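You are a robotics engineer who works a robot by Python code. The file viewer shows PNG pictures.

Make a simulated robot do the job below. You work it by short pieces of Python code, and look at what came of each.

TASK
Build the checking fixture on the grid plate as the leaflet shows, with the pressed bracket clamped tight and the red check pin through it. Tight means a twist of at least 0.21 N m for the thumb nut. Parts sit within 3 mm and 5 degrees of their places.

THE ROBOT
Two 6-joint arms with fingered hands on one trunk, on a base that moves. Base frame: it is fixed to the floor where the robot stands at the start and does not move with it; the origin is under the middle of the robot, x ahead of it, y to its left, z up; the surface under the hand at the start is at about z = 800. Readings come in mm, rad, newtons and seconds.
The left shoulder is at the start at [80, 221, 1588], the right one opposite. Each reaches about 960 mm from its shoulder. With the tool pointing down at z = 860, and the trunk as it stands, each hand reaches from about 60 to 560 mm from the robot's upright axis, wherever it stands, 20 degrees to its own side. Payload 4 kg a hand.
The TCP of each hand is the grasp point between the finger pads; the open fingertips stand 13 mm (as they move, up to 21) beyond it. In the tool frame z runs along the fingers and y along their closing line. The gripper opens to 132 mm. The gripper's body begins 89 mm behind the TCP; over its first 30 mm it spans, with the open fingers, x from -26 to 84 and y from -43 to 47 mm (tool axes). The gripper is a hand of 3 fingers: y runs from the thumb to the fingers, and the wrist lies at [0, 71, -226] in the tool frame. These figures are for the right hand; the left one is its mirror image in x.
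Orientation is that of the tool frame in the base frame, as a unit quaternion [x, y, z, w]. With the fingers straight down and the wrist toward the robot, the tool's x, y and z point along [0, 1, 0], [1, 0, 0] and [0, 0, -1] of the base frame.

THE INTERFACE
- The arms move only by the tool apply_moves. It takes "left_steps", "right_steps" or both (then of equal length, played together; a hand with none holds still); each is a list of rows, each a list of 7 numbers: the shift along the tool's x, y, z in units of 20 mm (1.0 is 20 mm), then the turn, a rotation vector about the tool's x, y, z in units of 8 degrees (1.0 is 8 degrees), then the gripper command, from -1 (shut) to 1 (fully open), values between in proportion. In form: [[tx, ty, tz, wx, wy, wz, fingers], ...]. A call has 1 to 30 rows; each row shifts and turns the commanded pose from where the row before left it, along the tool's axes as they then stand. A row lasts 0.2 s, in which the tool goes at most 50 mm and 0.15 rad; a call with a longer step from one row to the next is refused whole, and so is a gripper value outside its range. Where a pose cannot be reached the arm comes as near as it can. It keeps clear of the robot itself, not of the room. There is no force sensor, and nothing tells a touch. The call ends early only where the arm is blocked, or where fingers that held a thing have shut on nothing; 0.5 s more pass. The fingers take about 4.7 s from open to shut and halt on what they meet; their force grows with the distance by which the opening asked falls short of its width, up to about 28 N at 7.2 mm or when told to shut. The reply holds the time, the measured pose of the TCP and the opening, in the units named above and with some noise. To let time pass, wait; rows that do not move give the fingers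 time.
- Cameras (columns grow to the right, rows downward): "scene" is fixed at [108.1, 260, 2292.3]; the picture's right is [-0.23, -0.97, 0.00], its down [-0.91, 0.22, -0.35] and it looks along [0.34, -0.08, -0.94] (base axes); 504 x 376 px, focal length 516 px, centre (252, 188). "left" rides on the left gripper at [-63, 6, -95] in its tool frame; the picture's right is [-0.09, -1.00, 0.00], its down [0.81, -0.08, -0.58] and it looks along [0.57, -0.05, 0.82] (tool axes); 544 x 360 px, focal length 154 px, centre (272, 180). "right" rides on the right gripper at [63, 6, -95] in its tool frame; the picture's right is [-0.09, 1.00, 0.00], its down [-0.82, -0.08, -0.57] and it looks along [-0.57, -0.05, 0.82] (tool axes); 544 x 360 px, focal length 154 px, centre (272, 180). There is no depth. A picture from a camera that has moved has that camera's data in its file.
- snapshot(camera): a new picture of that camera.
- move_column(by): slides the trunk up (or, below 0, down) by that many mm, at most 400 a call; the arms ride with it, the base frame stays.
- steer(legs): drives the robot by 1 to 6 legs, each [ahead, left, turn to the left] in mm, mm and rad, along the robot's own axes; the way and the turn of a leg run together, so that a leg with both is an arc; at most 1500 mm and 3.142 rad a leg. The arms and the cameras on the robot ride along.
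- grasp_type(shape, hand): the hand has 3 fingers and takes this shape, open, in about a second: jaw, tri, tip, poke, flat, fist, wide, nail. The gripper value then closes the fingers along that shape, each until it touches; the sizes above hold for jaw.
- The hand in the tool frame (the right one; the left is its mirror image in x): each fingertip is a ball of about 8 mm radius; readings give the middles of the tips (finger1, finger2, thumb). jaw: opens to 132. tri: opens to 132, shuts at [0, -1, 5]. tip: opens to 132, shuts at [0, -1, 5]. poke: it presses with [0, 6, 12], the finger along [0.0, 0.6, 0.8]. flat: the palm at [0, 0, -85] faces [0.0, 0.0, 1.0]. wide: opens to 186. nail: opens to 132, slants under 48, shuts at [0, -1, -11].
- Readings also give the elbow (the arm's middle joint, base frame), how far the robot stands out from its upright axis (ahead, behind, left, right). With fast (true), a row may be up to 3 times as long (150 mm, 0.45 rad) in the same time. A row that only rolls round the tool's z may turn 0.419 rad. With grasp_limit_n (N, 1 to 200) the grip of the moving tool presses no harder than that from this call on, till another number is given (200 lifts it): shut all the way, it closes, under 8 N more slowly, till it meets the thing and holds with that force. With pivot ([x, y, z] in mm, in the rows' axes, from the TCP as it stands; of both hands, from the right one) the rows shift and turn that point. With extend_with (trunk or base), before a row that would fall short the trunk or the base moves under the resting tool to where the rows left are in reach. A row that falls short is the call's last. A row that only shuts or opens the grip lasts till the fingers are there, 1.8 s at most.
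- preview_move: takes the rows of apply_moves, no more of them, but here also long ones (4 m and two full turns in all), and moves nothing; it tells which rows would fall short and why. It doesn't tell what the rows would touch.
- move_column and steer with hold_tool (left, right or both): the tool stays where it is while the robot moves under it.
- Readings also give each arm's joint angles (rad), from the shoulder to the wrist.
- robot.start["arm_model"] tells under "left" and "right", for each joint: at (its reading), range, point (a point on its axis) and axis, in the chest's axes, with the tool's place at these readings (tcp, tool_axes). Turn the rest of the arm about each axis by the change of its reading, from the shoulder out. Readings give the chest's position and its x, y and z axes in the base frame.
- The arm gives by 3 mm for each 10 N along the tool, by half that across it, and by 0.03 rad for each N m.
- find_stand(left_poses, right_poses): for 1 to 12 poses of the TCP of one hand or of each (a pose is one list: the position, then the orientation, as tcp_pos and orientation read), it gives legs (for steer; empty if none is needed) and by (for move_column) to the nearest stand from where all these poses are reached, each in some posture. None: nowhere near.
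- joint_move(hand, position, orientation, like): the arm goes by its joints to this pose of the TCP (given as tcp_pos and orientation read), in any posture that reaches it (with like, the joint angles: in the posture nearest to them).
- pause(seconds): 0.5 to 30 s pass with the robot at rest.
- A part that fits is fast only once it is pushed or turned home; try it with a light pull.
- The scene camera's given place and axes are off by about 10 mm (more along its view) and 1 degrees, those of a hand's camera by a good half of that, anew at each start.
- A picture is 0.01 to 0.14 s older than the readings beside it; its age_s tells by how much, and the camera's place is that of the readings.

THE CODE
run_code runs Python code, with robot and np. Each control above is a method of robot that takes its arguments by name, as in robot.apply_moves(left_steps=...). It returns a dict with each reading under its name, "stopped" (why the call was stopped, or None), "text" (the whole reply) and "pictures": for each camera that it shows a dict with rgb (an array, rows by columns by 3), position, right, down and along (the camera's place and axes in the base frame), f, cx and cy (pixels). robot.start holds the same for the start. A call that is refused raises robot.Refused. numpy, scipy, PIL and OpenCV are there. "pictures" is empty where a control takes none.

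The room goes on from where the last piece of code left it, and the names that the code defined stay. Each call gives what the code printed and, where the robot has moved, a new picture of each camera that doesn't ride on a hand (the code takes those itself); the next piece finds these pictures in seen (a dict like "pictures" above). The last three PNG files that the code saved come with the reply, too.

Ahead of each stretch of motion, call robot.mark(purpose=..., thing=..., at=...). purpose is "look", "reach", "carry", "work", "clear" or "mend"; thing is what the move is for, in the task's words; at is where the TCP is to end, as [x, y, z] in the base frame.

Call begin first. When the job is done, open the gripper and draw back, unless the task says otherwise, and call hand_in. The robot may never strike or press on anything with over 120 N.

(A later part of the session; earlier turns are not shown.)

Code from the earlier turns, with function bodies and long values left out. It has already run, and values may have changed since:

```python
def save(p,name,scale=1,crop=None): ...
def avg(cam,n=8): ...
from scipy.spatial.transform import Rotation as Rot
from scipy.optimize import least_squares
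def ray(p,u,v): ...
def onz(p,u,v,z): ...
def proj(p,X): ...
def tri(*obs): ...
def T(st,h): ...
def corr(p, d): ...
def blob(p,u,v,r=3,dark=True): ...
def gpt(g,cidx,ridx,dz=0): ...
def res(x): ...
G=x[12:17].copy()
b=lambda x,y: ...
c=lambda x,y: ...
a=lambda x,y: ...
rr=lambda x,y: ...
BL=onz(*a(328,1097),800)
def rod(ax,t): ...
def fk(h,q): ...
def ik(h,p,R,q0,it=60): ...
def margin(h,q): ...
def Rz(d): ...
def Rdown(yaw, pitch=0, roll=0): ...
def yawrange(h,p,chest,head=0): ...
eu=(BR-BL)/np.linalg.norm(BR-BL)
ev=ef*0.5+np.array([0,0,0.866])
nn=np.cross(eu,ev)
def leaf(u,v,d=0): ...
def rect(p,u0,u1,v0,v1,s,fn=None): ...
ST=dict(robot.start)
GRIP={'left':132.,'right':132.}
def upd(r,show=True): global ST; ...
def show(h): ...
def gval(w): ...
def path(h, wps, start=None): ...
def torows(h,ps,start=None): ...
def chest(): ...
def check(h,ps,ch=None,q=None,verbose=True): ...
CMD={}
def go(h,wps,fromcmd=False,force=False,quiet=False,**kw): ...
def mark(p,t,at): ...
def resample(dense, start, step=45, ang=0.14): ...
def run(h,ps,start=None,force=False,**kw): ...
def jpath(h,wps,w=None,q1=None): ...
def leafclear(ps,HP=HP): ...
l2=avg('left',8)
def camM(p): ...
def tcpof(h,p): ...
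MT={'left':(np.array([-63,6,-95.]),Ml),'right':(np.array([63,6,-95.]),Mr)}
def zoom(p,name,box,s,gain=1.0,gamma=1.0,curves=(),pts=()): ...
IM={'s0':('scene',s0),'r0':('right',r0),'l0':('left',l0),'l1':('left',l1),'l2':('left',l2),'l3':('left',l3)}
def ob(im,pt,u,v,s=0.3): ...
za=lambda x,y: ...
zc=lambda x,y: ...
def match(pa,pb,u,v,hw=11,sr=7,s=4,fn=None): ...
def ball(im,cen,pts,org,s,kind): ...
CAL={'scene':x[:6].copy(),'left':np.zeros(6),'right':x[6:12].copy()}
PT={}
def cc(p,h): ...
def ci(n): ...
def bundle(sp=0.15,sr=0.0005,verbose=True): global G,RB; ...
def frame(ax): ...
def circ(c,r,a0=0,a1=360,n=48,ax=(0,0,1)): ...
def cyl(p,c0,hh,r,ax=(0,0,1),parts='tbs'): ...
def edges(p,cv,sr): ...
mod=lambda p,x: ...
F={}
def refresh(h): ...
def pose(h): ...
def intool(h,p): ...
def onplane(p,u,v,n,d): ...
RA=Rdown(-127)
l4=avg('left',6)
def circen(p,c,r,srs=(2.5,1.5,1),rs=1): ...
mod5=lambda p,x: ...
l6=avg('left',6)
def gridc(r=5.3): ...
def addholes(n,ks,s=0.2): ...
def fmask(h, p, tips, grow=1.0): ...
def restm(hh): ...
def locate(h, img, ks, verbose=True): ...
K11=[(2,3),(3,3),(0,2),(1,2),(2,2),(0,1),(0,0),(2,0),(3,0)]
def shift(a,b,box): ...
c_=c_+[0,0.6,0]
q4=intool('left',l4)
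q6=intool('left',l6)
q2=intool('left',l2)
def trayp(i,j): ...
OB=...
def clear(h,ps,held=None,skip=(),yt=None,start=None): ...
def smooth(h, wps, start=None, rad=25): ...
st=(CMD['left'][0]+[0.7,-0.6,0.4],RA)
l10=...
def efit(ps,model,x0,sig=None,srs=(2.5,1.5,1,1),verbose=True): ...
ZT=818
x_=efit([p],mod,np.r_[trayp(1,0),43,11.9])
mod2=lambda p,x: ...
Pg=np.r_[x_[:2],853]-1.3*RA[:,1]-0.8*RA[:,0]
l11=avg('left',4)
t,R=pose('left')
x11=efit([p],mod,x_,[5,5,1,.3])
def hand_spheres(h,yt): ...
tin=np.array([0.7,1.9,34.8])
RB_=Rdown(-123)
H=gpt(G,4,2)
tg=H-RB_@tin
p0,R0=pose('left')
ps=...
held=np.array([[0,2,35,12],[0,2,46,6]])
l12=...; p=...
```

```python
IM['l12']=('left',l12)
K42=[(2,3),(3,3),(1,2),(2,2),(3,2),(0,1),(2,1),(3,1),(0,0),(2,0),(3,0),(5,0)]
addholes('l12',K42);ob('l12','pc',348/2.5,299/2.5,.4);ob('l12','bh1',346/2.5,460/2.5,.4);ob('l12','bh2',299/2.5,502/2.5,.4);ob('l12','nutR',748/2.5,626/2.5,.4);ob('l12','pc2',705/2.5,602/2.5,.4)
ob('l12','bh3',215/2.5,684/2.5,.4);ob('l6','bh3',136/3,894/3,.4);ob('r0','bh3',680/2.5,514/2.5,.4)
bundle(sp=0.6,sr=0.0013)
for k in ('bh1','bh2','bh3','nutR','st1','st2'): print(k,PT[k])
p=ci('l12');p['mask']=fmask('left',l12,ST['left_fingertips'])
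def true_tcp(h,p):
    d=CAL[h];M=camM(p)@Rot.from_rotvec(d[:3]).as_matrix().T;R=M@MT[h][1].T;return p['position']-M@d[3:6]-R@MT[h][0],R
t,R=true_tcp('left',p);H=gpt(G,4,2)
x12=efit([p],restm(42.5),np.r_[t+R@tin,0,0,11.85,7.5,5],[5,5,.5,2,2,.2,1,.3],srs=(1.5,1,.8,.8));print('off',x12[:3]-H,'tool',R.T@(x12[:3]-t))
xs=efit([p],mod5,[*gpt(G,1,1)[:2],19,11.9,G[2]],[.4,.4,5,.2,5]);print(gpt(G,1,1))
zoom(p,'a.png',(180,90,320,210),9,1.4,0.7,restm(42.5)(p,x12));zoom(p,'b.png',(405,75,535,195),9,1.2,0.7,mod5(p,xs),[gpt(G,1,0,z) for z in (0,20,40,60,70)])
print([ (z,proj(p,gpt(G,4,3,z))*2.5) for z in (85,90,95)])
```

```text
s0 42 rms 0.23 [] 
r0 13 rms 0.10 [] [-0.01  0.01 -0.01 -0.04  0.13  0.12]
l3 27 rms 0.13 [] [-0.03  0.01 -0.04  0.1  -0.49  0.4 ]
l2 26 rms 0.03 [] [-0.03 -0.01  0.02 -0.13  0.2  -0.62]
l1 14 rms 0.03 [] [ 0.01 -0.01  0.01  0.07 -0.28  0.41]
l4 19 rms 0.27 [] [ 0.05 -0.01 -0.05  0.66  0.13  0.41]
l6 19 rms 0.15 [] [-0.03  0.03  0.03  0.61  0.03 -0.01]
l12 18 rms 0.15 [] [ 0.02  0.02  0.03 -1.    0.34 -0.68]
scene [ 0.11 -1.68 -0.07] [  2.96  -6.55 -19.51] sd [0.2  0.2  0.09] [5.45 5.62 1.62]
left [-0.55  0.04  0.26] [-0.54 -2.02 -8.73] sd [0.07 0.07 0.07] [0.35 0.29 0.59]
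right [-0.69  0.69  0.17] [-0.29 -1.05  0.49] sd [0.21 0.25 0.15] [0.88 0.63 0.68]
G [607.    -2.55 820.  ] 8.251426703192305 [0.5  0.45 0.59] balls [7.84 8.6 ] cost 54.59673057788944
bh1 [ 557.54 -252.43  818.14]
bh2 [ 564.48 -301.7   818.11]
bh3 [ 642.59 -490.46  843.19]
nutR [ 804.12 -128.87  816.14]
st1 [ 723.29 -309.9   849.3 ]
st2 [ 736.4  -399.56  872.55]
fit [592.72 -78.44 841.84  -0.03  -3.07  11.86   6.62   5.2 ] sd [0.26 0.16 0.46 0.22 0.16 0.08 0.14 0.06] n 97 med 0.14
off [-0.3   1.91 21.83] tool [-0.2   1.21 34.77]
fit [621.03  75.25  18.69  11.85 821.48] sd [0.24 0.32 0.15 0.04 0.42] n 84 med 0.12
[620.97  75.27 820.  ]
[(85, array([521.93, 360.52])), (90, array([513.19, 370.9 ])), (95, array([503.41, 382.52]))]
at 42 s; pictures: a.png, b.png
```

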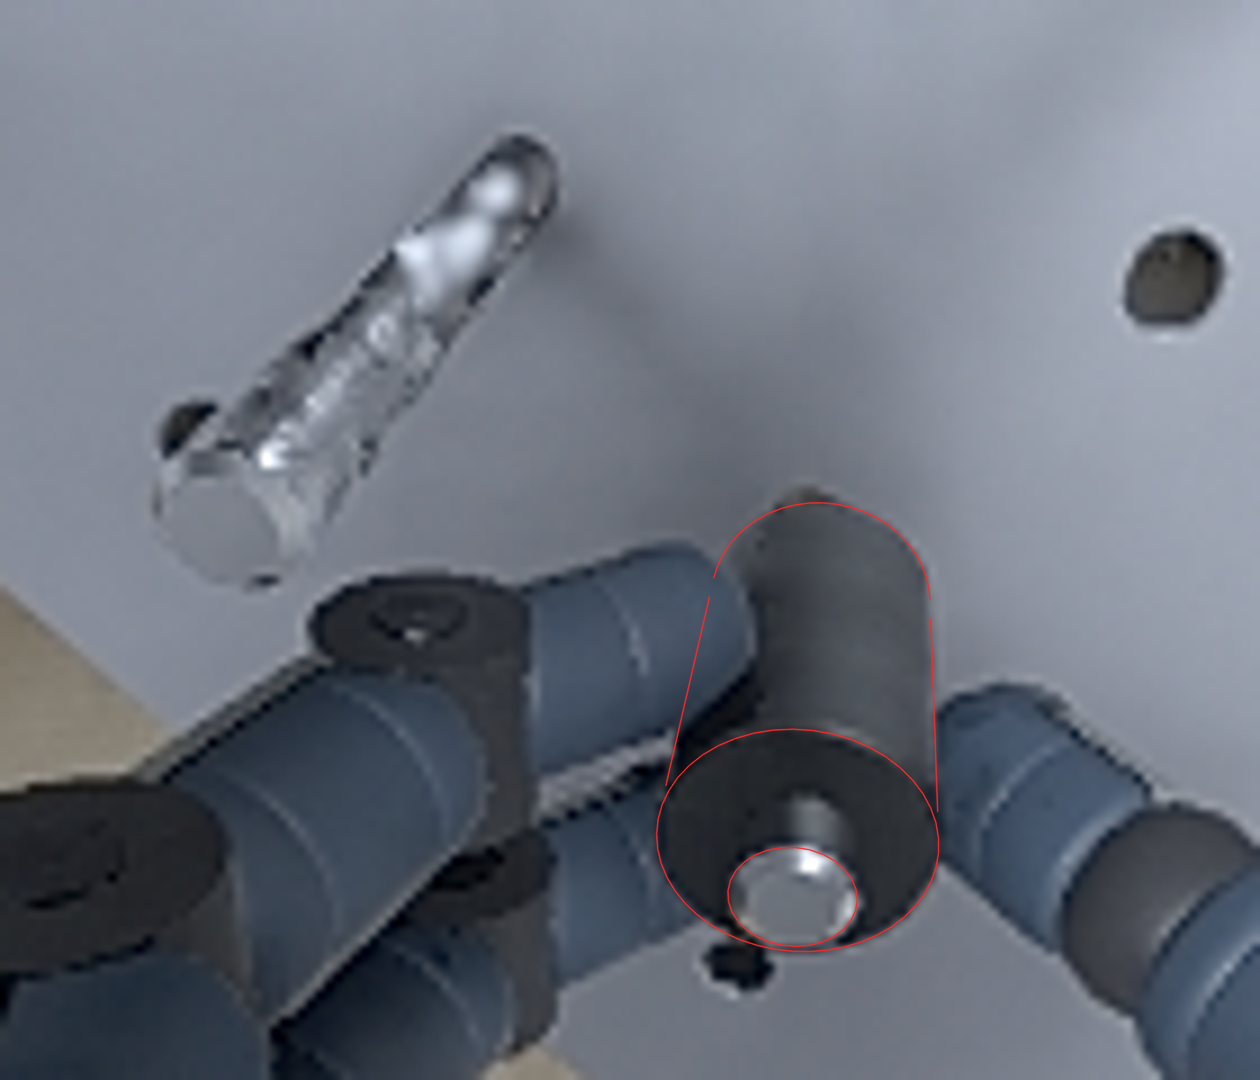

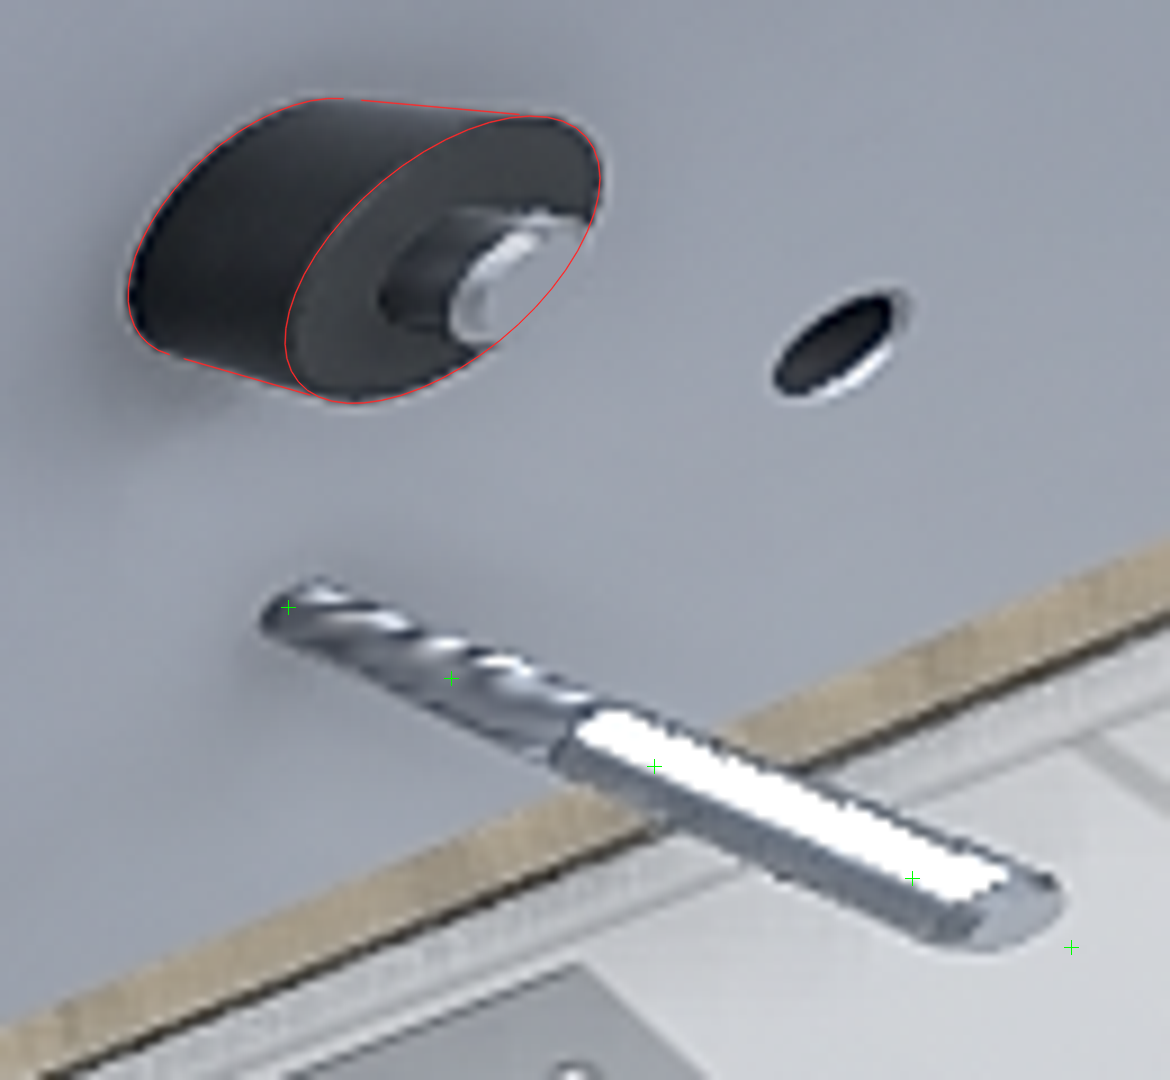

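```python
def upright(R,tilt,k=0.85):
    ax=np.array([tilt[0]/57.3,tilt[1]/57.3,1]);ax/=np.linalg.norm(ax);return Rot.from_rotvec(k*np.cross(ax,[0,0,1])).as_matrix()@R
tin=R.T@(x12[:3]-t);Rn=upright(R,x12[3:5]);c_=H-Rn@tin
mark('work','tall black rest',c_)
CMD['left']=(t,R)
r=go('left',[(c_+[0,0,17],Rn,0,5)],fromcmd=True,quiet=True)
im_=avg('left',4);q,t,R=locate('left',im_,K42[1:]);d=H-(t+R@tin);print(d)
if np.hypot(*d[:2])<1.5:
    c_=CMD['left'][0]+d*[.7,.7,1]
    r=go('left',[(c_+[0,0,14],Rn,0,4),(c_+[0,0,-1],Rn,0,4)],fromcmd=True,quiet=True)
    im_=avg('left',4);q,t,R=locate('left',im_,K42[1:]);d=H-(t+R@tin);print(d,t-CMD['left'][0],shift(l12,im_,(258,174,280,196)))
    if d[2]>-3:
        r=go('left',[(c_+[0,0,-7],Rn,0,3)],fromcmd=True,quiet=True)
        im_=avg('left',4);q,t,R=locate('left',im_,K42[1:]);d=H-(t+R@tin);print(d,t-CMD['left'][0],shift(l12,im_,(258,174,280,196)))
zoom(q,'a.png',(150,60,400,260),5,1.3,0.7,restm(42.7)(q,np.r_[H,0,0,11.9,7,5])+gridc())
```

```text
pose shift [-0.11 -0.39 -0.  ] r 5.16
[ -0.51  -0.92 -18.17]
pose shift [0.52 0.06 0.52] r 5.17
[-0.18  0.85 -0.63] [ 0.54 -0.23  2.8 ] (np.float64(0.125), np.float64(0.625), 0.92)
pose shift [ 0.82 -0.25  0.08] r 5.19
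[-0.62  1.23  0.62] [ 0.96 -0.55  7.55] (np.float64(0.75), np.float64(1.625), 0.87)
at 45 s; pictures: scene, a.png
```

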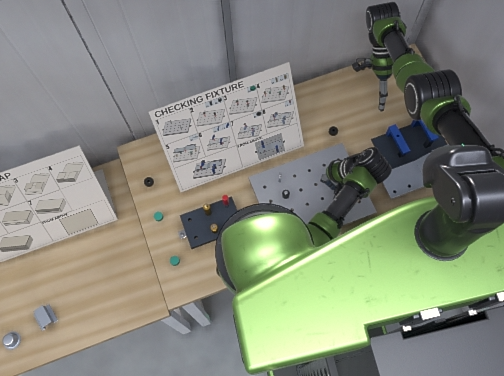

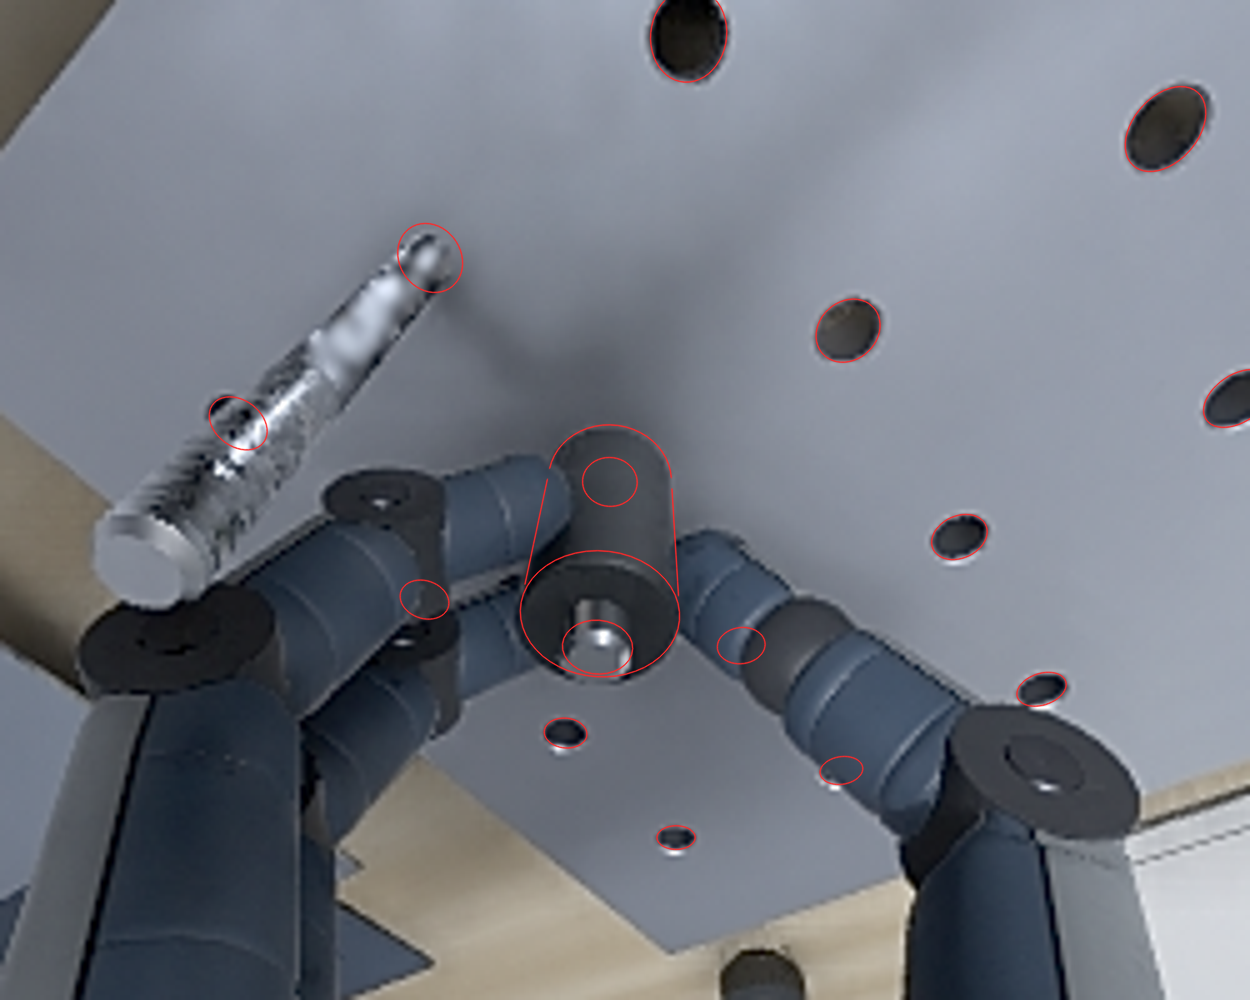

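```python
OB['restT']=(*gpt(G,4,2)[:2],820,873,12);OB['stud2']=(*gpt(G,4,3)[:2],820,912,4.5)
mark('clear','tall black rest',c_+[0,0,60])
r=go('left',[(c_+[0,0,-0.5],Rn,0,7),(None,None,44)],fromcmd=True,quiet=True);print(ST['left_width'])
im_=avg('left',4);q,t,R=locate('left',im_,K42[1:]);print(t-CMD['left'][0]);efit([q],mod5,[*H[:2],43,11.9,G[2]],[.4,.4,5,.2,5]);print(H)
Pg=np.r_[F['g2'][:2],814.5]-1.3*RA[:,1]-0.5*RA[:,0]
st=(t,R)
ps=smooth('left',[(t+[0,0,50],RA,44,25),([605,-20,928],RA,44,35),([560,250,935],RA,44,46),(Pg+[8,-25,105],RA,44,46),(Pg+[0,0,60],RA,44,30),(Pg+[0,0,24],RA,44,18)],st)
if clear('left',ps,skip=('restT',),start=st)>5:
    mark('reach','green cap',Pg);run('left',ps,st)
    l13=avg('left',4);p=cc(l13,'left');x_=efit([p],mod5,F['g2'],[5,5,3,1,.3]);zoom(p,'a.png',(0,0,544,360),2.5,1.2,0.7,mod5(p,x_))
```

```text
44.4
pose shift [-0.37  0.1   0.25] r 5.23
[ 0.46 -0.68  1.15]
fit [592.9  -80.7   43.52  11.8  820.88] sd [0.32 0.2  0.36 0.07 0.75] n 92 med 0.13
[593.02 -80.36 820.  ]
clear {'stud2': 5.2}
check left 18 rows margin 0.08 err 0.0001 maxdq 0.19 [ 0.76 -0.34  1.85 -0.15 -0.83 -2.91]
left t 50.7 p [533.71 335.03 927.46] yaw -127.0 z [0.002, -0.001, -1.0] w 43.8 tips [[-12.1, 29.4, 5.5], [12.1, 29.5, 5.4], [0.0, -30.2, 3.3]] q [0.267, -0.438, 0.0, 2.182, -0.438, -1.19, -2.433]
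   err [  32.88 -110.39   88.96] [-0.07 -0.12 -0.03]
fit [499.97 442.9   14.31  13.62 800.6 ] sd [0.08 0.17 0.47 0.06 0.3 ] n 89 med 0.16
at 51 s; pictures: scene, a.png
```

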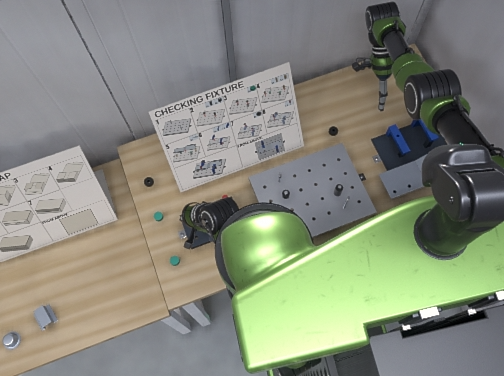

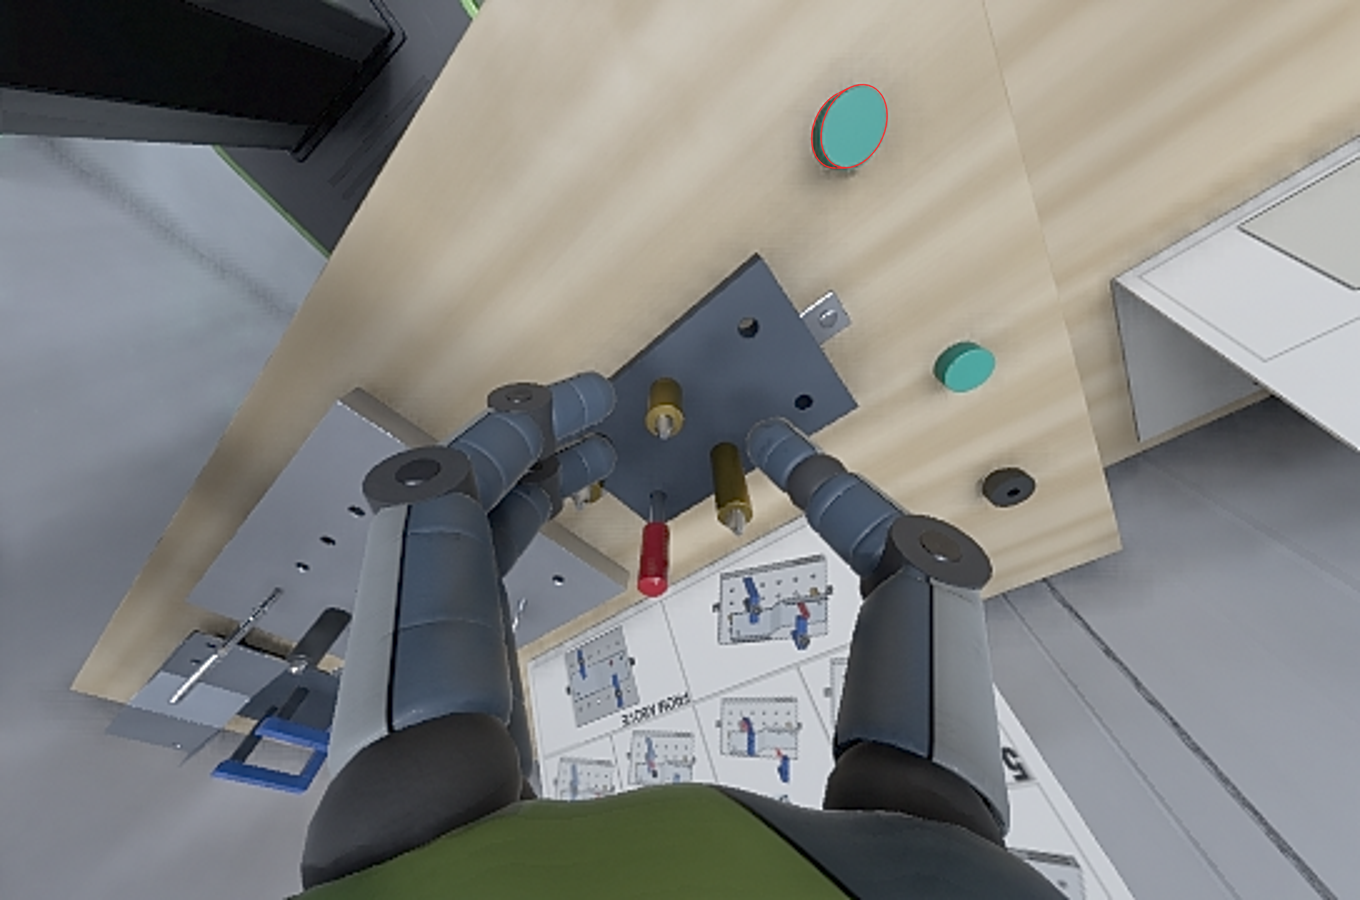

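```python
print(ST['text'])
def pv(h,ps,start=None):
    tx=robot.preview_move(**{h+'_steps':torows(h,ps,start)[:30]})['text'].split('\n')[0];print(tx);return 'fall short' not in tx or 'no row' in tx
for yw in (-127,-110,-90):
    Rg=Rdown(yw);Pg=np.r_[F['g2'][:2],814.5]-1.3*Rg[:,1]-0.5*Rg[:,0]
    ps=smooth('left',[(Pg+[3,-10,70],Rg,44,40),(Pg+[0,0,24],Rg,44,20)]);check('left',ps);pv('left',ps)
```

```text
time: 50.7
left_tcp_pos: [534.3, 334.8, 925.6]
left_orientation: [0.948, -0.317, 0.001, 0.0]
left_width: 43.8
left_shape: jaw
left_fingertips: [[-12.1, 29.4, 5.5], [12.1, 29.5, 5.4], [0.0, -30.2, 3.3]]
left_joint angles: [0.267, -0.438, 0.0, 2.182, -0.438, -1.19, -2.433]
left_elbow: [156.2, 184.6, 1132.9]
left hand out of reach, approached as far as the arm can: row 13 (row 13: the arm would meet the robot's body; short by 37.0 mm and 0.0 rad)
right_tcp_pos: [857.8, -255.1, 950.5]
right_orientation: [0.707, 0.707, -0.003, -0.001]
right_width: 132.0
right_shape: jaw
right_fingertips: [[11.8, 73.6, 5.0], [-12.0, 73.9, 5.3], [-0.2, -75.5, 4.8]]
right_joint angles: [0.051, 0.963, 0.0, 0.34, -0.037, -2.004, -0.054]
right_elbow: [608.6, -237.4, 1305.4]
left joints allow a turn about the tool's z of: [0.0, -1.222]
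trunk travel left (down, up): [-740.0, 100.0]
robot x, y, heading: [198.4, 3.0, 0.002]
stands out: [788.0, 290.0, 397.0, 296.0]
chest position: [201.8, -0.1, 1487.3]
chest axes: [[1.0, 0.0001, -0.0024], [-0.0001, 1.0, 0.0001], [0.0024, -0.0001, 1.0]]
check left 6 rows margin 0.10 err 0.0001 maxdq 0.14 [ 0.75 -0.34  1.86 -0.15 -0.83 -2.9 ]
left hand would fall short: row 1, 2, 3, 4, 5, 6 (row 1: the arm would meet the robot's body; short by 32.0 mm and 0.0 rad; another posture of the arm reaches the last pose; with extend_with the robot looks for a place from which the rows are in reach)
check left 6 rows margin 0.44 err 0.0000 maxdq 0.12 [ 0.67 -0.33  1.84 -0.43 -0.94 -2.44]
left hand would fall short: row 1, 2, 3, 4, 5, 6 (row 1: the arm would meet the robot's body; short by 32.0 mm and 0.087 rad; another posture of the arm reaches the last pose; with extend_with the robot looks for a place from which the rows are in reach)
check left 7 rows margin 0.43 err 0.0000 maxdq 0.08 [ 0.61 -0.28  1.81 -0.61 -1.16 -2.03]
left hand would fall short: row 1, 2, 3, 4, 5, 6, 7 (row 1: the arm would meet the robot's body; short by 21.0 mm and 0.122 rad; another posture of the arm reaches the last pose; with extend_with the robot looks for a place from which the rows are in reach)
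at 51 s; pictures: scene
```

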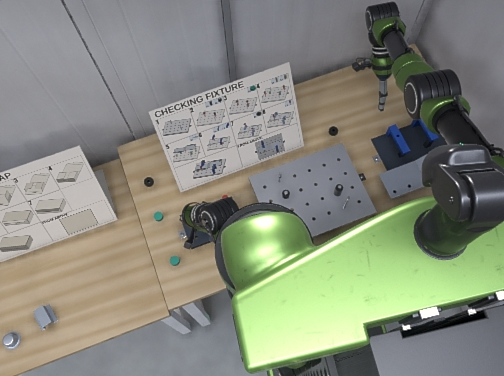

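```python
def run(h,ps,start=None,force=False,quiet=False,**kw):
    if not check(h,ps,verbose=not quiet) and not force: raise RuntimeError('path not reachable')
    rows=torows(h,ps,start)
    for i in range(0,len(rows),30):
        tx=robot.preview_move(**{h+'_steps':rows[i:i+30]})['text'].split('\n')[0]
        if 'would fall short' in tx and not force: raise RuntimeError(tx)
        r=upd(robot.apply_moves(**{h+'_steps':rows[i:i+30]},**kw))
        if r.get('stopped') or 'out of reach' in r['text']: print(r['text']);raise RuntimeError('ended early')
    CMD[h]=ps[-1][:2];GRIP[h]=ps[-1][2]
    if not quiet: show(h); print('   err',pose(h)[0]-CMD[h][0],np.degrees(Rot.from_matrix(pose(h)[1]@CMD[h][1].T).as_rotvec()))
    return r
def go(h,wps,fromcmd=False,**kw):
    start=CMD[h] if fromcmd else pose(h)
    return run(h,path(h,wps,start),start,**kw)
Rg=Rdown(-120);Pg=np.r_[F['g1'][:2],814.5]-1.3*Rg[:,1]-0.5*Rg[:,0]
ps=smooth('left',[(Pg+[-8,-10,70],Rg,44,42),(Pg+[0,0,24],Rg,44,20)]);clear('left',ps)
mark('reach','green cap',Pg);run('left',ps)
l13=avg('left',4);p=cc(l13,'left');x_=efit([p],mod5,[*F['g1'][:4],801],[5,5,3,1,.3]);zoom(p,'a.png',(0,0,544,360),2.5,1.2,0.7,mod5(p,x_))
efit([p,cc(l10,'left'),cc(l11,'left'),ci('l4')],mod5,[648,470,14,13.5,801],[20,20,5,2,5])
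for ij in ((0,0),(1,0)): print(circen(p,np.r_[trayp(*ij),818],5.5)[1],trayp(*ij))
```

```text
clear {}
check left 7 rows margin 0.48 err 0.0001 maxdq 0.12 [ 0.52  0.02  1.52 -0.41 -0.95 -2.47]
left t 52.6 p [648.26 472.38 836.18] yaw -120.0 z [-0.0, 0.001, -1.0] w 43.8 tips [[-12.1, 29.4, 5.5], [12.1, 29.5, 5.4], [0.0, -30.2, 3.3]] q [0.515, 0.01, 0.0, 1.524, -0.415, -0.949, -2.466]
   err [ 0.36  1.33 -2.32] [0.03 0.01 0.03]
fit [647.91 470.23  12.65  13.88 801.  ] sd [0.18 0.1  0.26 0.06 0.3 ] n 92 med 0.13
fit [648.28 469.94  12.69  13.96 800.32] sd [0.05 0.03 0.12 0.02 0.12] n 364 med 0.15
[553.05 369.6    5.36] [553.5 368.5]
[612.19 377.97   5.4 ] [612.88 377.11]
at 53 s; pictures: scene, a.png
```

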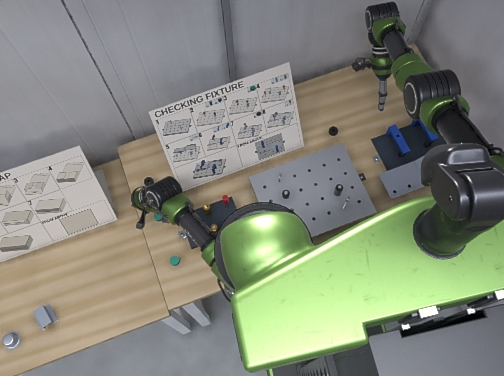

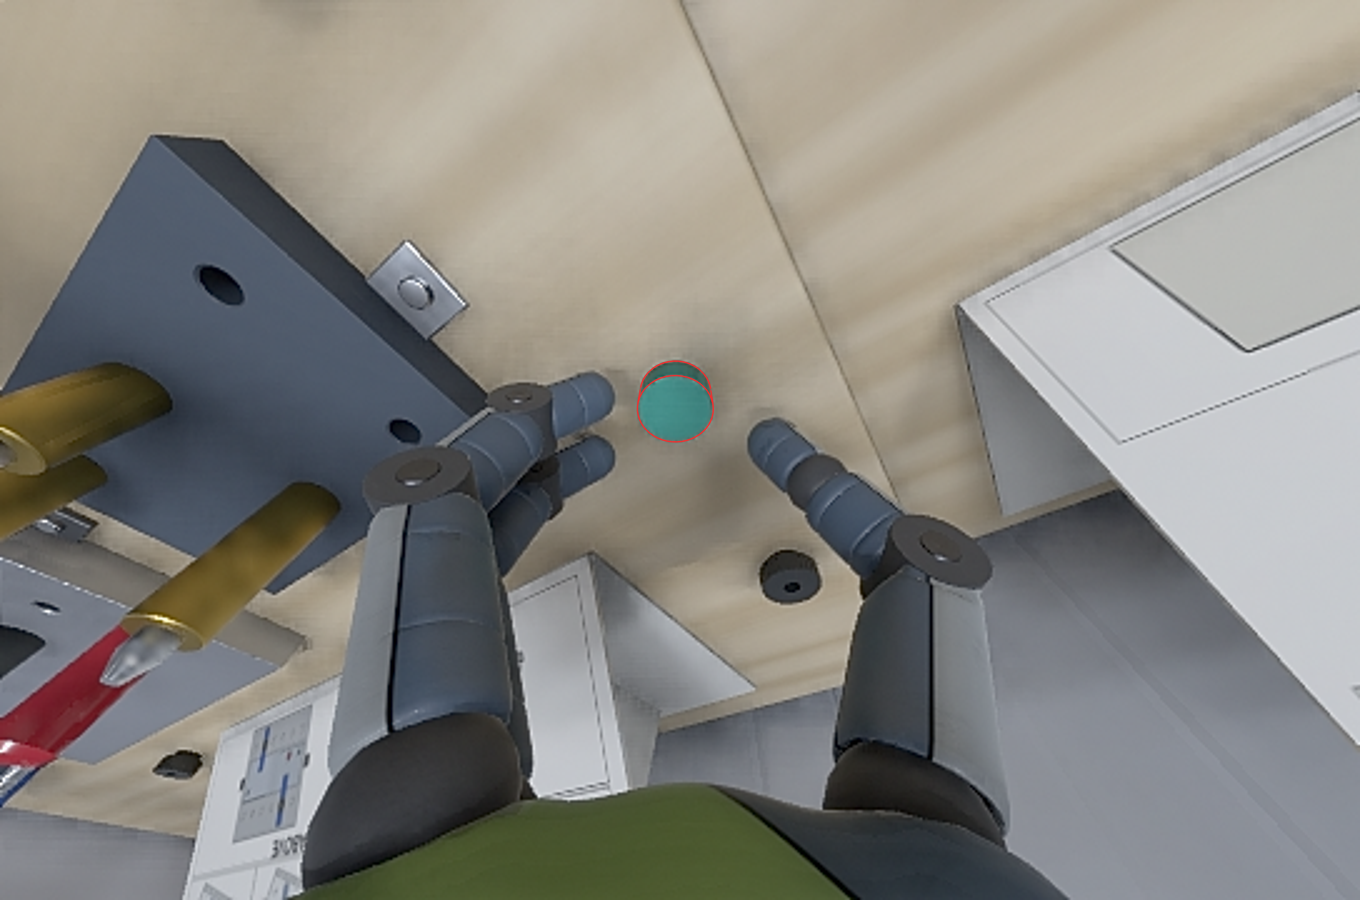

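```python
Pg=np.r_[648.2,470.1,813.8]-1.3*Rg[:,1]-0.5*Rg[:,0]
r=go('left',[(Pg,Rg,44,9),(None,None,0)],grasp_limit_n=20)
def capm(p,x):
    return cyl(p,x[:3],12.8,x[5],[x[3]/57.3,x[4]/57.3,1])
l14=avg('left',4);p=cc(l14,'left');p['mask']=fmask('left',l14,ST['left_fingertips']);t,R=pose('left')
x14=efit([p],capm,[648.2,470.1,800.3,0,0,13.95],[5,5,2,3,3,.05]);tin=R.T@(x14[:3]-t);print(tin)
for ij in ((0,0),): print(circen(p,np.r_[trayp(*ij),818],5.5)[1],trayp(*ij))
zoom(p,'a.png',(215,125,335,215),11,1.3,0.7,capm(p,x14))
```

```text
check left 4 rows margin 0.54 err 0.0000 maxdq 0.04 [ 0.51  0.03  1.43 -0.43 -0.89 -2.43]
left t 55.3 p [648.07 471.98 814.91] yaw -120.0 z [-0.0, -0.0, -1.0] w 21.5 tips [[-12.0, 16.9, 5.7], [11.9, 16.9, 5.1], [-0.7, -18.6, 2.8]] q [0.513, 0.019, 0.0, 1.452, -0.436, -0.892, -2.431]
   err [-0.35  0.5   1.11] [-0.03  0.    0.02]
fit [648.54 470.23 800.24  -1.69  -1.42  13.94] sd [0.33 0.16 0.47 0.73 0.67 0.05] n 55 med 0.15
[ 1.29  1.27 14.67]
[553.14 369.8    5.38] [553.5 368.5]
at 55 s; pictures: scene, a.png
```

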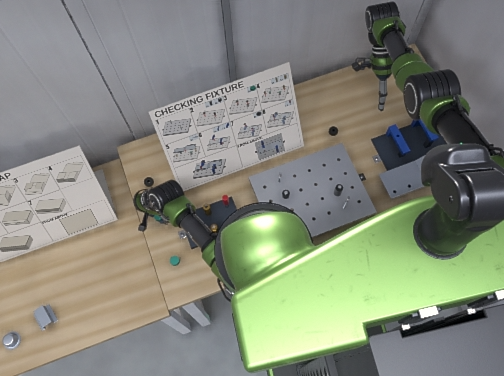

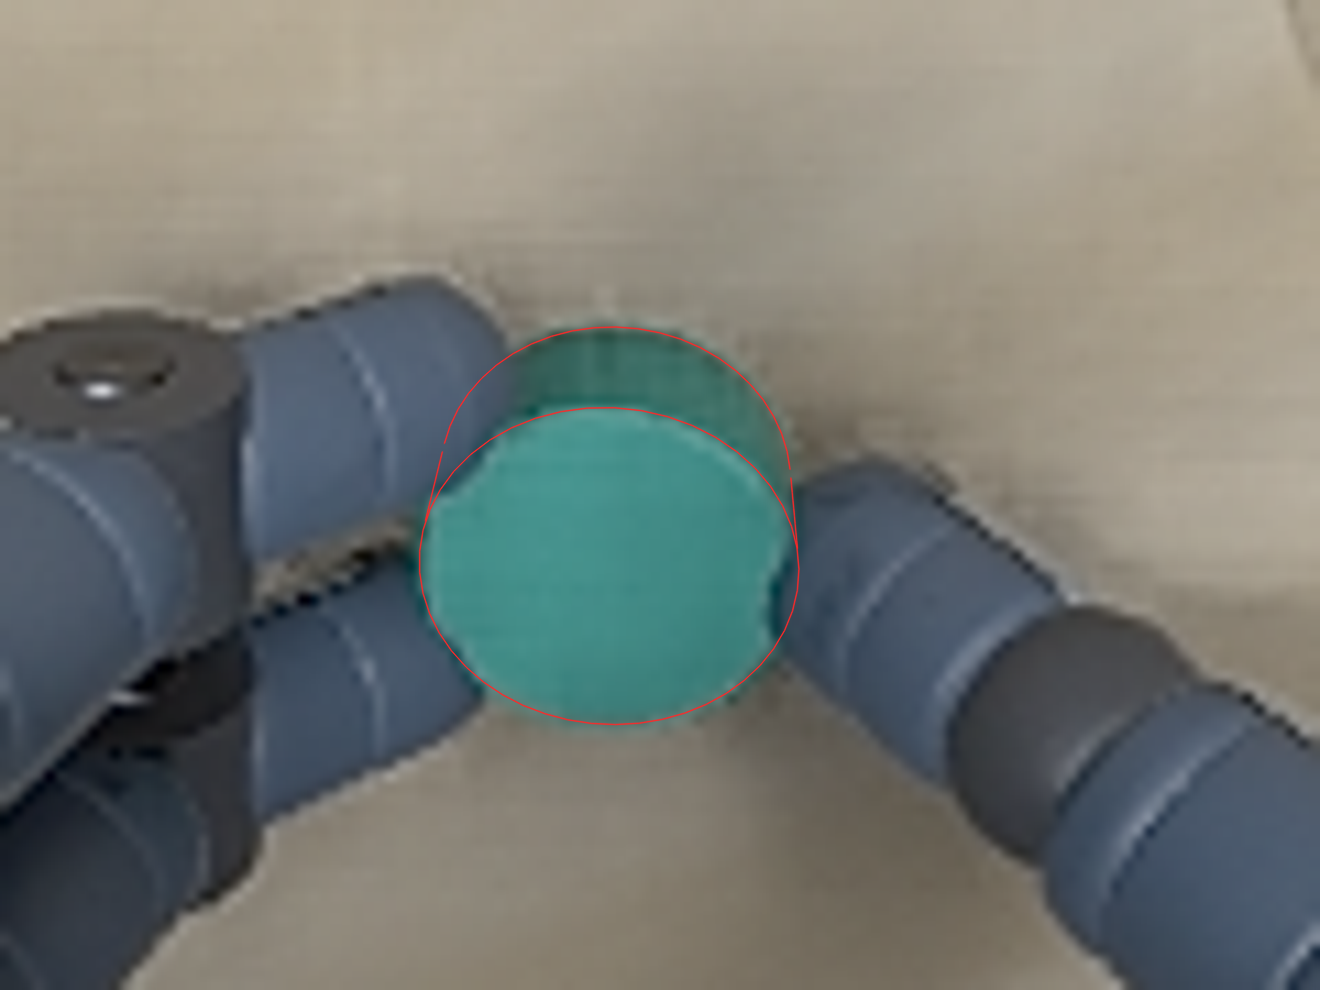

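```python
H=gpt(G,1,1,20.2);tg=H-RA@tin
mark('carry','green cap',tg)
p0,R0=pose('left')
go('left',[(p0+[0,0,14],Rg,0,7)],quiet=True)
l15=avg('left',4);p=cc(l15,'left');p['mask']=fmask('left',l15,ST['left_fingertips']);t,R=pose('left')
x15=efit([p],capm,np.r_[t+R@tin,0,0,13.95],[5,5,1,5,5,.05]);print(R.T@(x15[:3]-t),ST['left_width'])
if np.hypot(*x15[3:5])<6 and ST['left_width']>19:
    ps=smooth('left',[(t+[0,0,50],Rg,0,25),([632,410,928],RA,0,35),([618,190,928],RA,0,45),(tg+[0,10,55],RA,0,35),(tg+[0,0,14],RA,0,16)])
    if clear('left',ps,np.array([[0,1,8,15]]),skip=('restS',),yt=17)>5:
        run('left',ps)
        l15=avg('left',4);p,t,R=locate('left',l15,K11);p['mask']=fmask('left',l15,ST['left_fingertips'])
        x15=efit([p],capm,np.r_[t+R@tin,0,0,13.95],[5,5,1,5,5,.05]);print(R.T@(x15[:3]-t),x15[:3]-H)
zoom(p,'a.png',(215,115,335,215),10,1.3,0.7,capm(p,x15)+cyl(p,gpt(G,1,1,.5),19.5,12,parts='bs'))
```

```text
fit [649.64 469.91 814.1   -2.27  -1.71  13.95] sd [0.31 0.15 0.43 0.71 0.63 0.05] n 55 med 0.12
[ 1.22  1.16 14.38] 22.1
clear {'locT': 16.0, 'red': 9.0, 'stud1': 20.8}
check left 15 rows margin 0.37 err 0.0001 maxdq 0.14 [-0.59 -0.06  1.69 -0.7  -1.58 -1.66]
left t 59.7 p [618.4   77.35 870.03] yaw -127.0 z [-0.0, -0.001, -1.0] w 22.0 tips [[-12.0, 16.9, 5.7], [11.9, 16.9, 5.1], [-0.7, -18.6, 2.8]] q [-0.595, -0.066, 0.0, 1.707, -0.696, -1.59, -1.653]
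   err [-2.31  0.3   1.16] [-0.05  0.   -0.04]
pose shift [-0.04  0.45  0.31] r 5.29
fit [618.09  76.58 856.95  -1.76  -1.74  13.97] sd [0.3  0.17 0.43 0.74 0.59 0.05] n 53 med 0.12
[ 0.51  1.13 13.39] [-2.89  1.31 16.75]
at 60 s; pictures: scene, a.png
```

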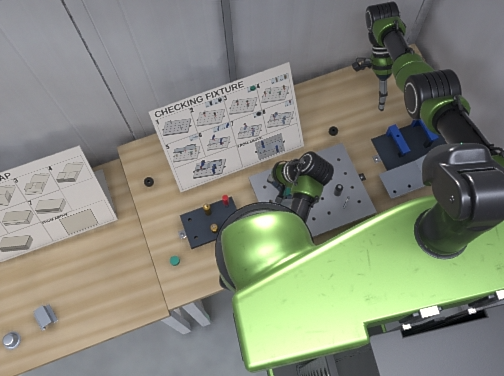

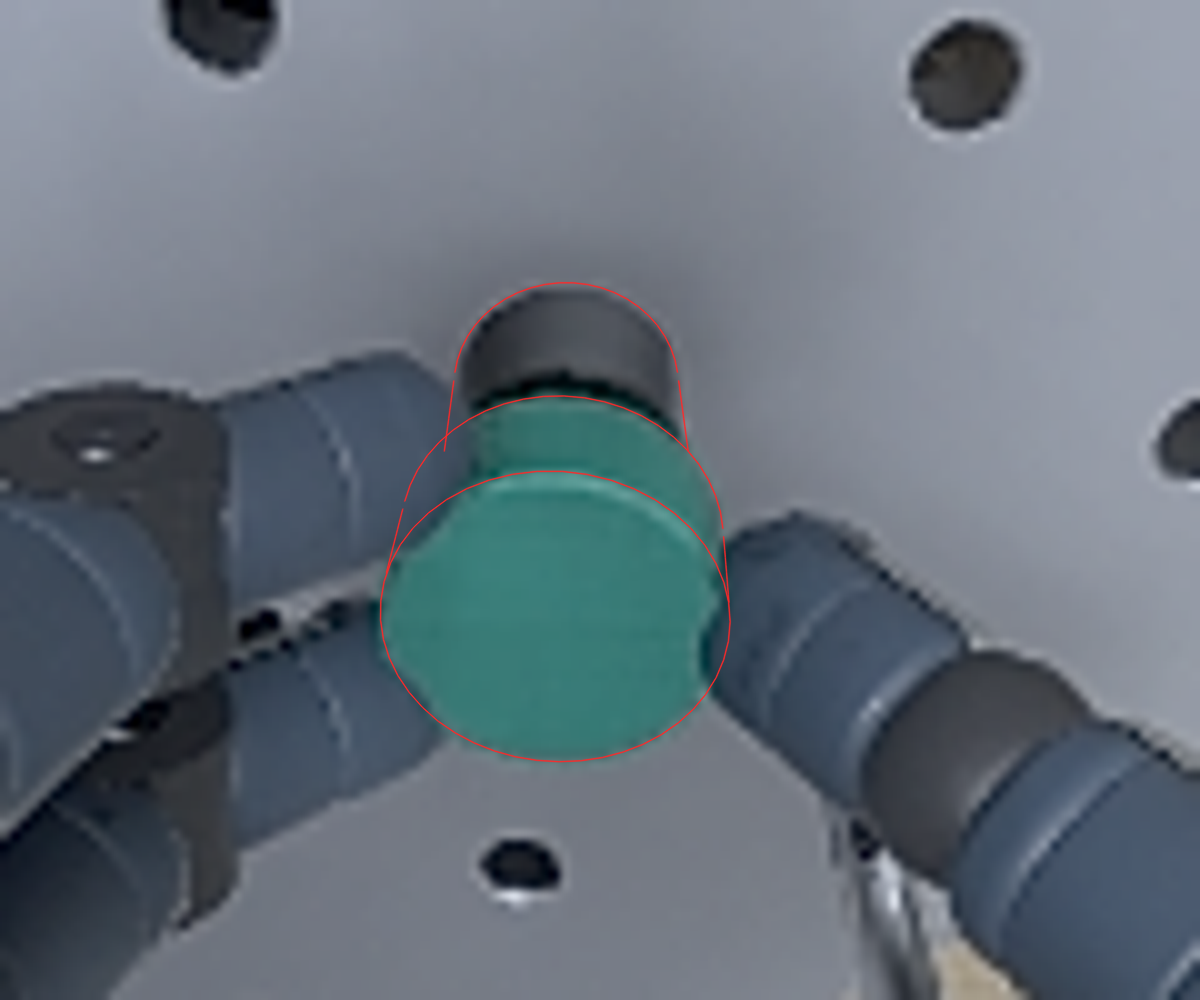

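```python
tin=np.array([0.8,1.2,14.0]);Rn=upright(R,[-1.8,-1.6],0.6);c_=H-Rn@tin
def capnow(K,n=4):
    im_=avg('left',n);q,t,R=locate('left',im_,K,False);q['mask']=fmask('left',im_,ST['left_fingertips'])
    xx=efit([q],capm,np.r_[t+R@tin,0,0,13.95],[5,5,2,5,5,.05],verbose=False)
    print('nominal',t+R@tin-H,'seen',xx[:3]-H,'tilt',xx[3:5],'act-cmd',t-CMD['left'][0],ST['left_width']);return q,t,R,xx
mark('work','green cap',c_)
CMD['left']=(t,R)
go('left',[(c_+[0,0,11],Rn,0,5)],fromcmd=True,quiet=True)
q,t,R,xx=capnow(K11);d=H-(t+R@tin)
if np.hypot(*d[:2])<1.5:
    c_=CMD['left'][0]+d*[.7,.7,1]
    go('left',[(c_+[0,0,8.5],Rn,0,4),(c_+[0,0,-1],Rn,0,3.5)],fromcmd=True,quiet=True)
    q,t,R,xx=capnow(K11)
zoom(q,'a.png',(215,115,335,215),10,1.3,0.7,capm(q,np.r_[H,0,0,13.95])+cyl(q,gpt(G,1,1,1),19.5,12,parts='b'))
```

```text
nominal [ 0.88 -0.61 11.02] seen [ 0.53 -0.22 12.07] tilt [-0.65 -0.79] act-cmd [ 0.9  -0.61  0.02] 22.0
nominal [ 0.28 -0.87  0.5 ] seen [ 0.11 -0.7   1.2 ] tilt [ 0.31 -0.37] act-cmd [ 0.92 -1.3   1.52] 22.1
at 62 s; pictures: scene, a.png
```

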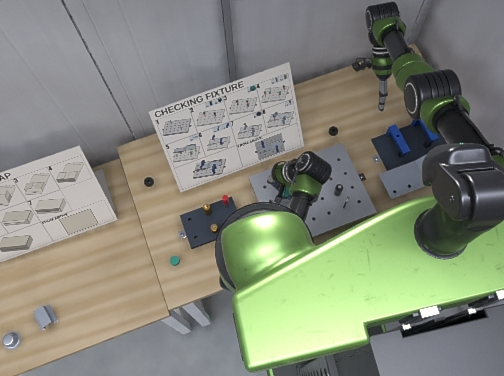

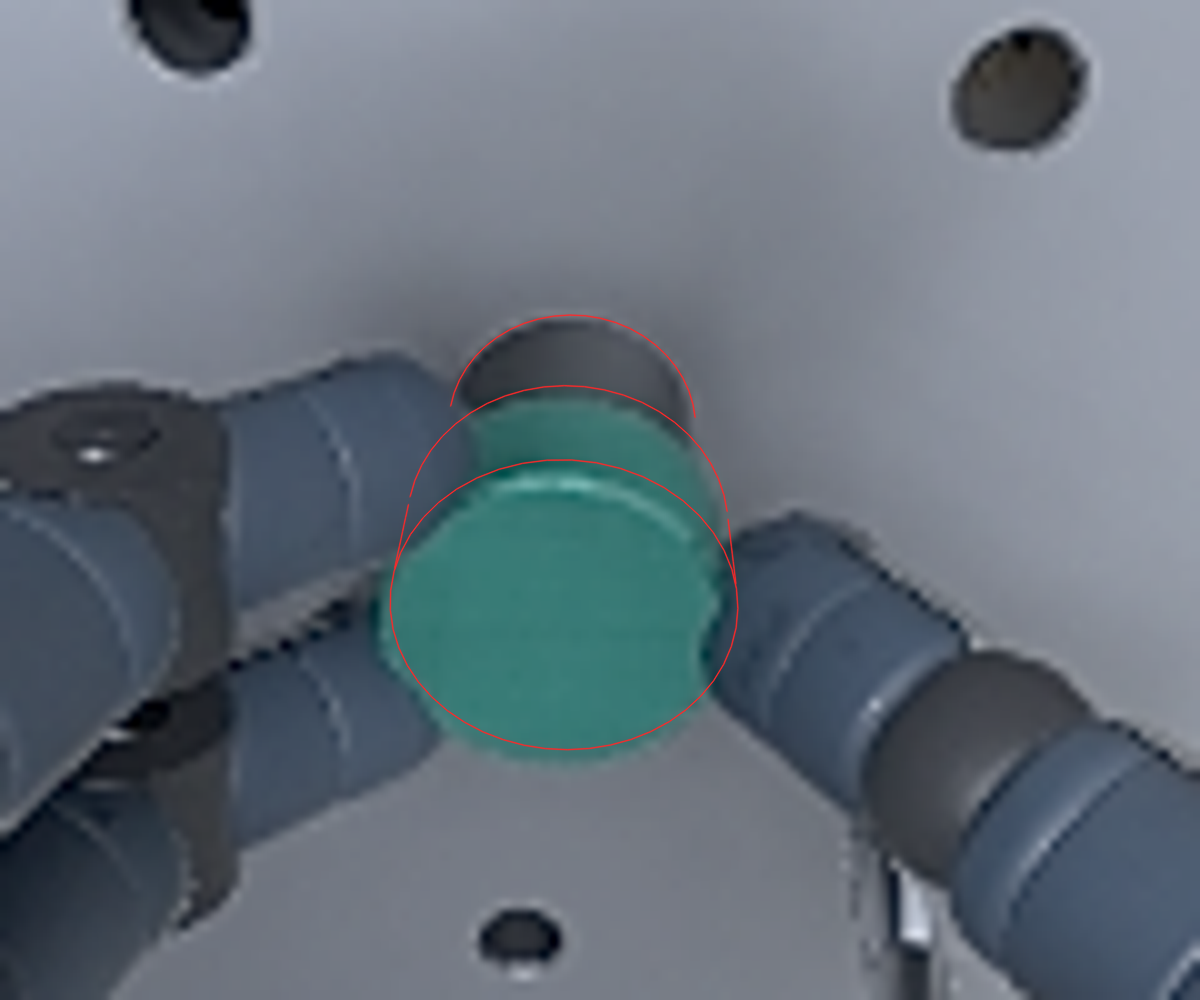

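```python
go('left',[(c_+[0,0.4,-8],Rn,0,3.5)],fromcmd=True,quiet=True)
q,t,R,xx=capnow(K11)
mark('clear','green cap',c_+[0,0,60])
go('left',[(c_+[0,0.4,-1],Rn,0,7),(None,None,44)],fromcmd=True,quiet=True)
q,t,R,xx=capnow(K11)
zoom(q,'a.png',(215,115,335,215),8,1.3,0.7,capm(q,np.r_[H,0,0,13.95])+cyl(q,gpt(G,1,1,1),19.5,12,parts='b'))
OB['restS']=(*gpt(G,1,1)[:2],820,854,14)
st=(t,R)
for yw in (-110,-95,-80,-70):
    Rg=Rdown(yw);Pg=np.r_[500.4,444.3,813.3]-1.3*Rg[:,1]-0.7*Rg[:,0]
    ps=smooth('left',[(t+[0,0,45],RA,44,25),([605,150,922],Rdown(-118),44,40),([585,340,918],Rdown(min(yw,-95)),44,45),([545,420,880],Rg,44,40),(Pg+[0,0,42],Rg,44,30),(Pg+[0,0,22],Rg,44,18)],st)
    print(yw);check('left',ps);clear('left',ps,skip=('restS',),start=st);pv('left',ps,st)
```

```text
nominal [ 0.23 -0.51 -2.36] seen [0.17 0.05 0.69] tilt [0.99 0.3 ] act-cmd [ 0.87 -1.33  5.65] 22.4
nominal [ 0.5   0.05 -0.93] seen [ 0.18 -0.16  0.05] tilt [1.97 1.7 ] act-cmd [ 1.14 -0.78  0.09] 43.2
-110
check left 14 rows margin 0.33 err 0.0001 maxdq 0.15 [ 0.68 -0.33  1.83 -0.43 -0.93 -2.44]
clear {'locT': 18.6, 'red': 14.2, 'stud1': 21.5}
every row is in reach
-95
check left 14 rows margin 0.32 err 0.0001 maxdq 0.13 [ 0.62 -0.3   1.81 -0.58 -1.09 -2.12]
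clear {'locT': 20.6, 'red': 16.1, 'stud1': 21.5}
every row is in reach
-80
check left 14 rows margin 0.32 err 0.0001 maxdq 0.13 [ 0.59 -0.26  1.78 -0.66 -1.27 -1.86]
clear {'locT': 20.3, 'red': 16.1, 'stud1': 21.5}
every row is in reach
-70
check left 14 rows margin 0.32 err 0.0001 maxdq 0.14 [ 0.57 -0.23  1.75 -0.69 -1.39 -1.71]
clear {'locT': 19.6, 'red': 15.9, 'stud1': 21.6}
every row is in reach
at 64 s; pictures: scene, a.png
```

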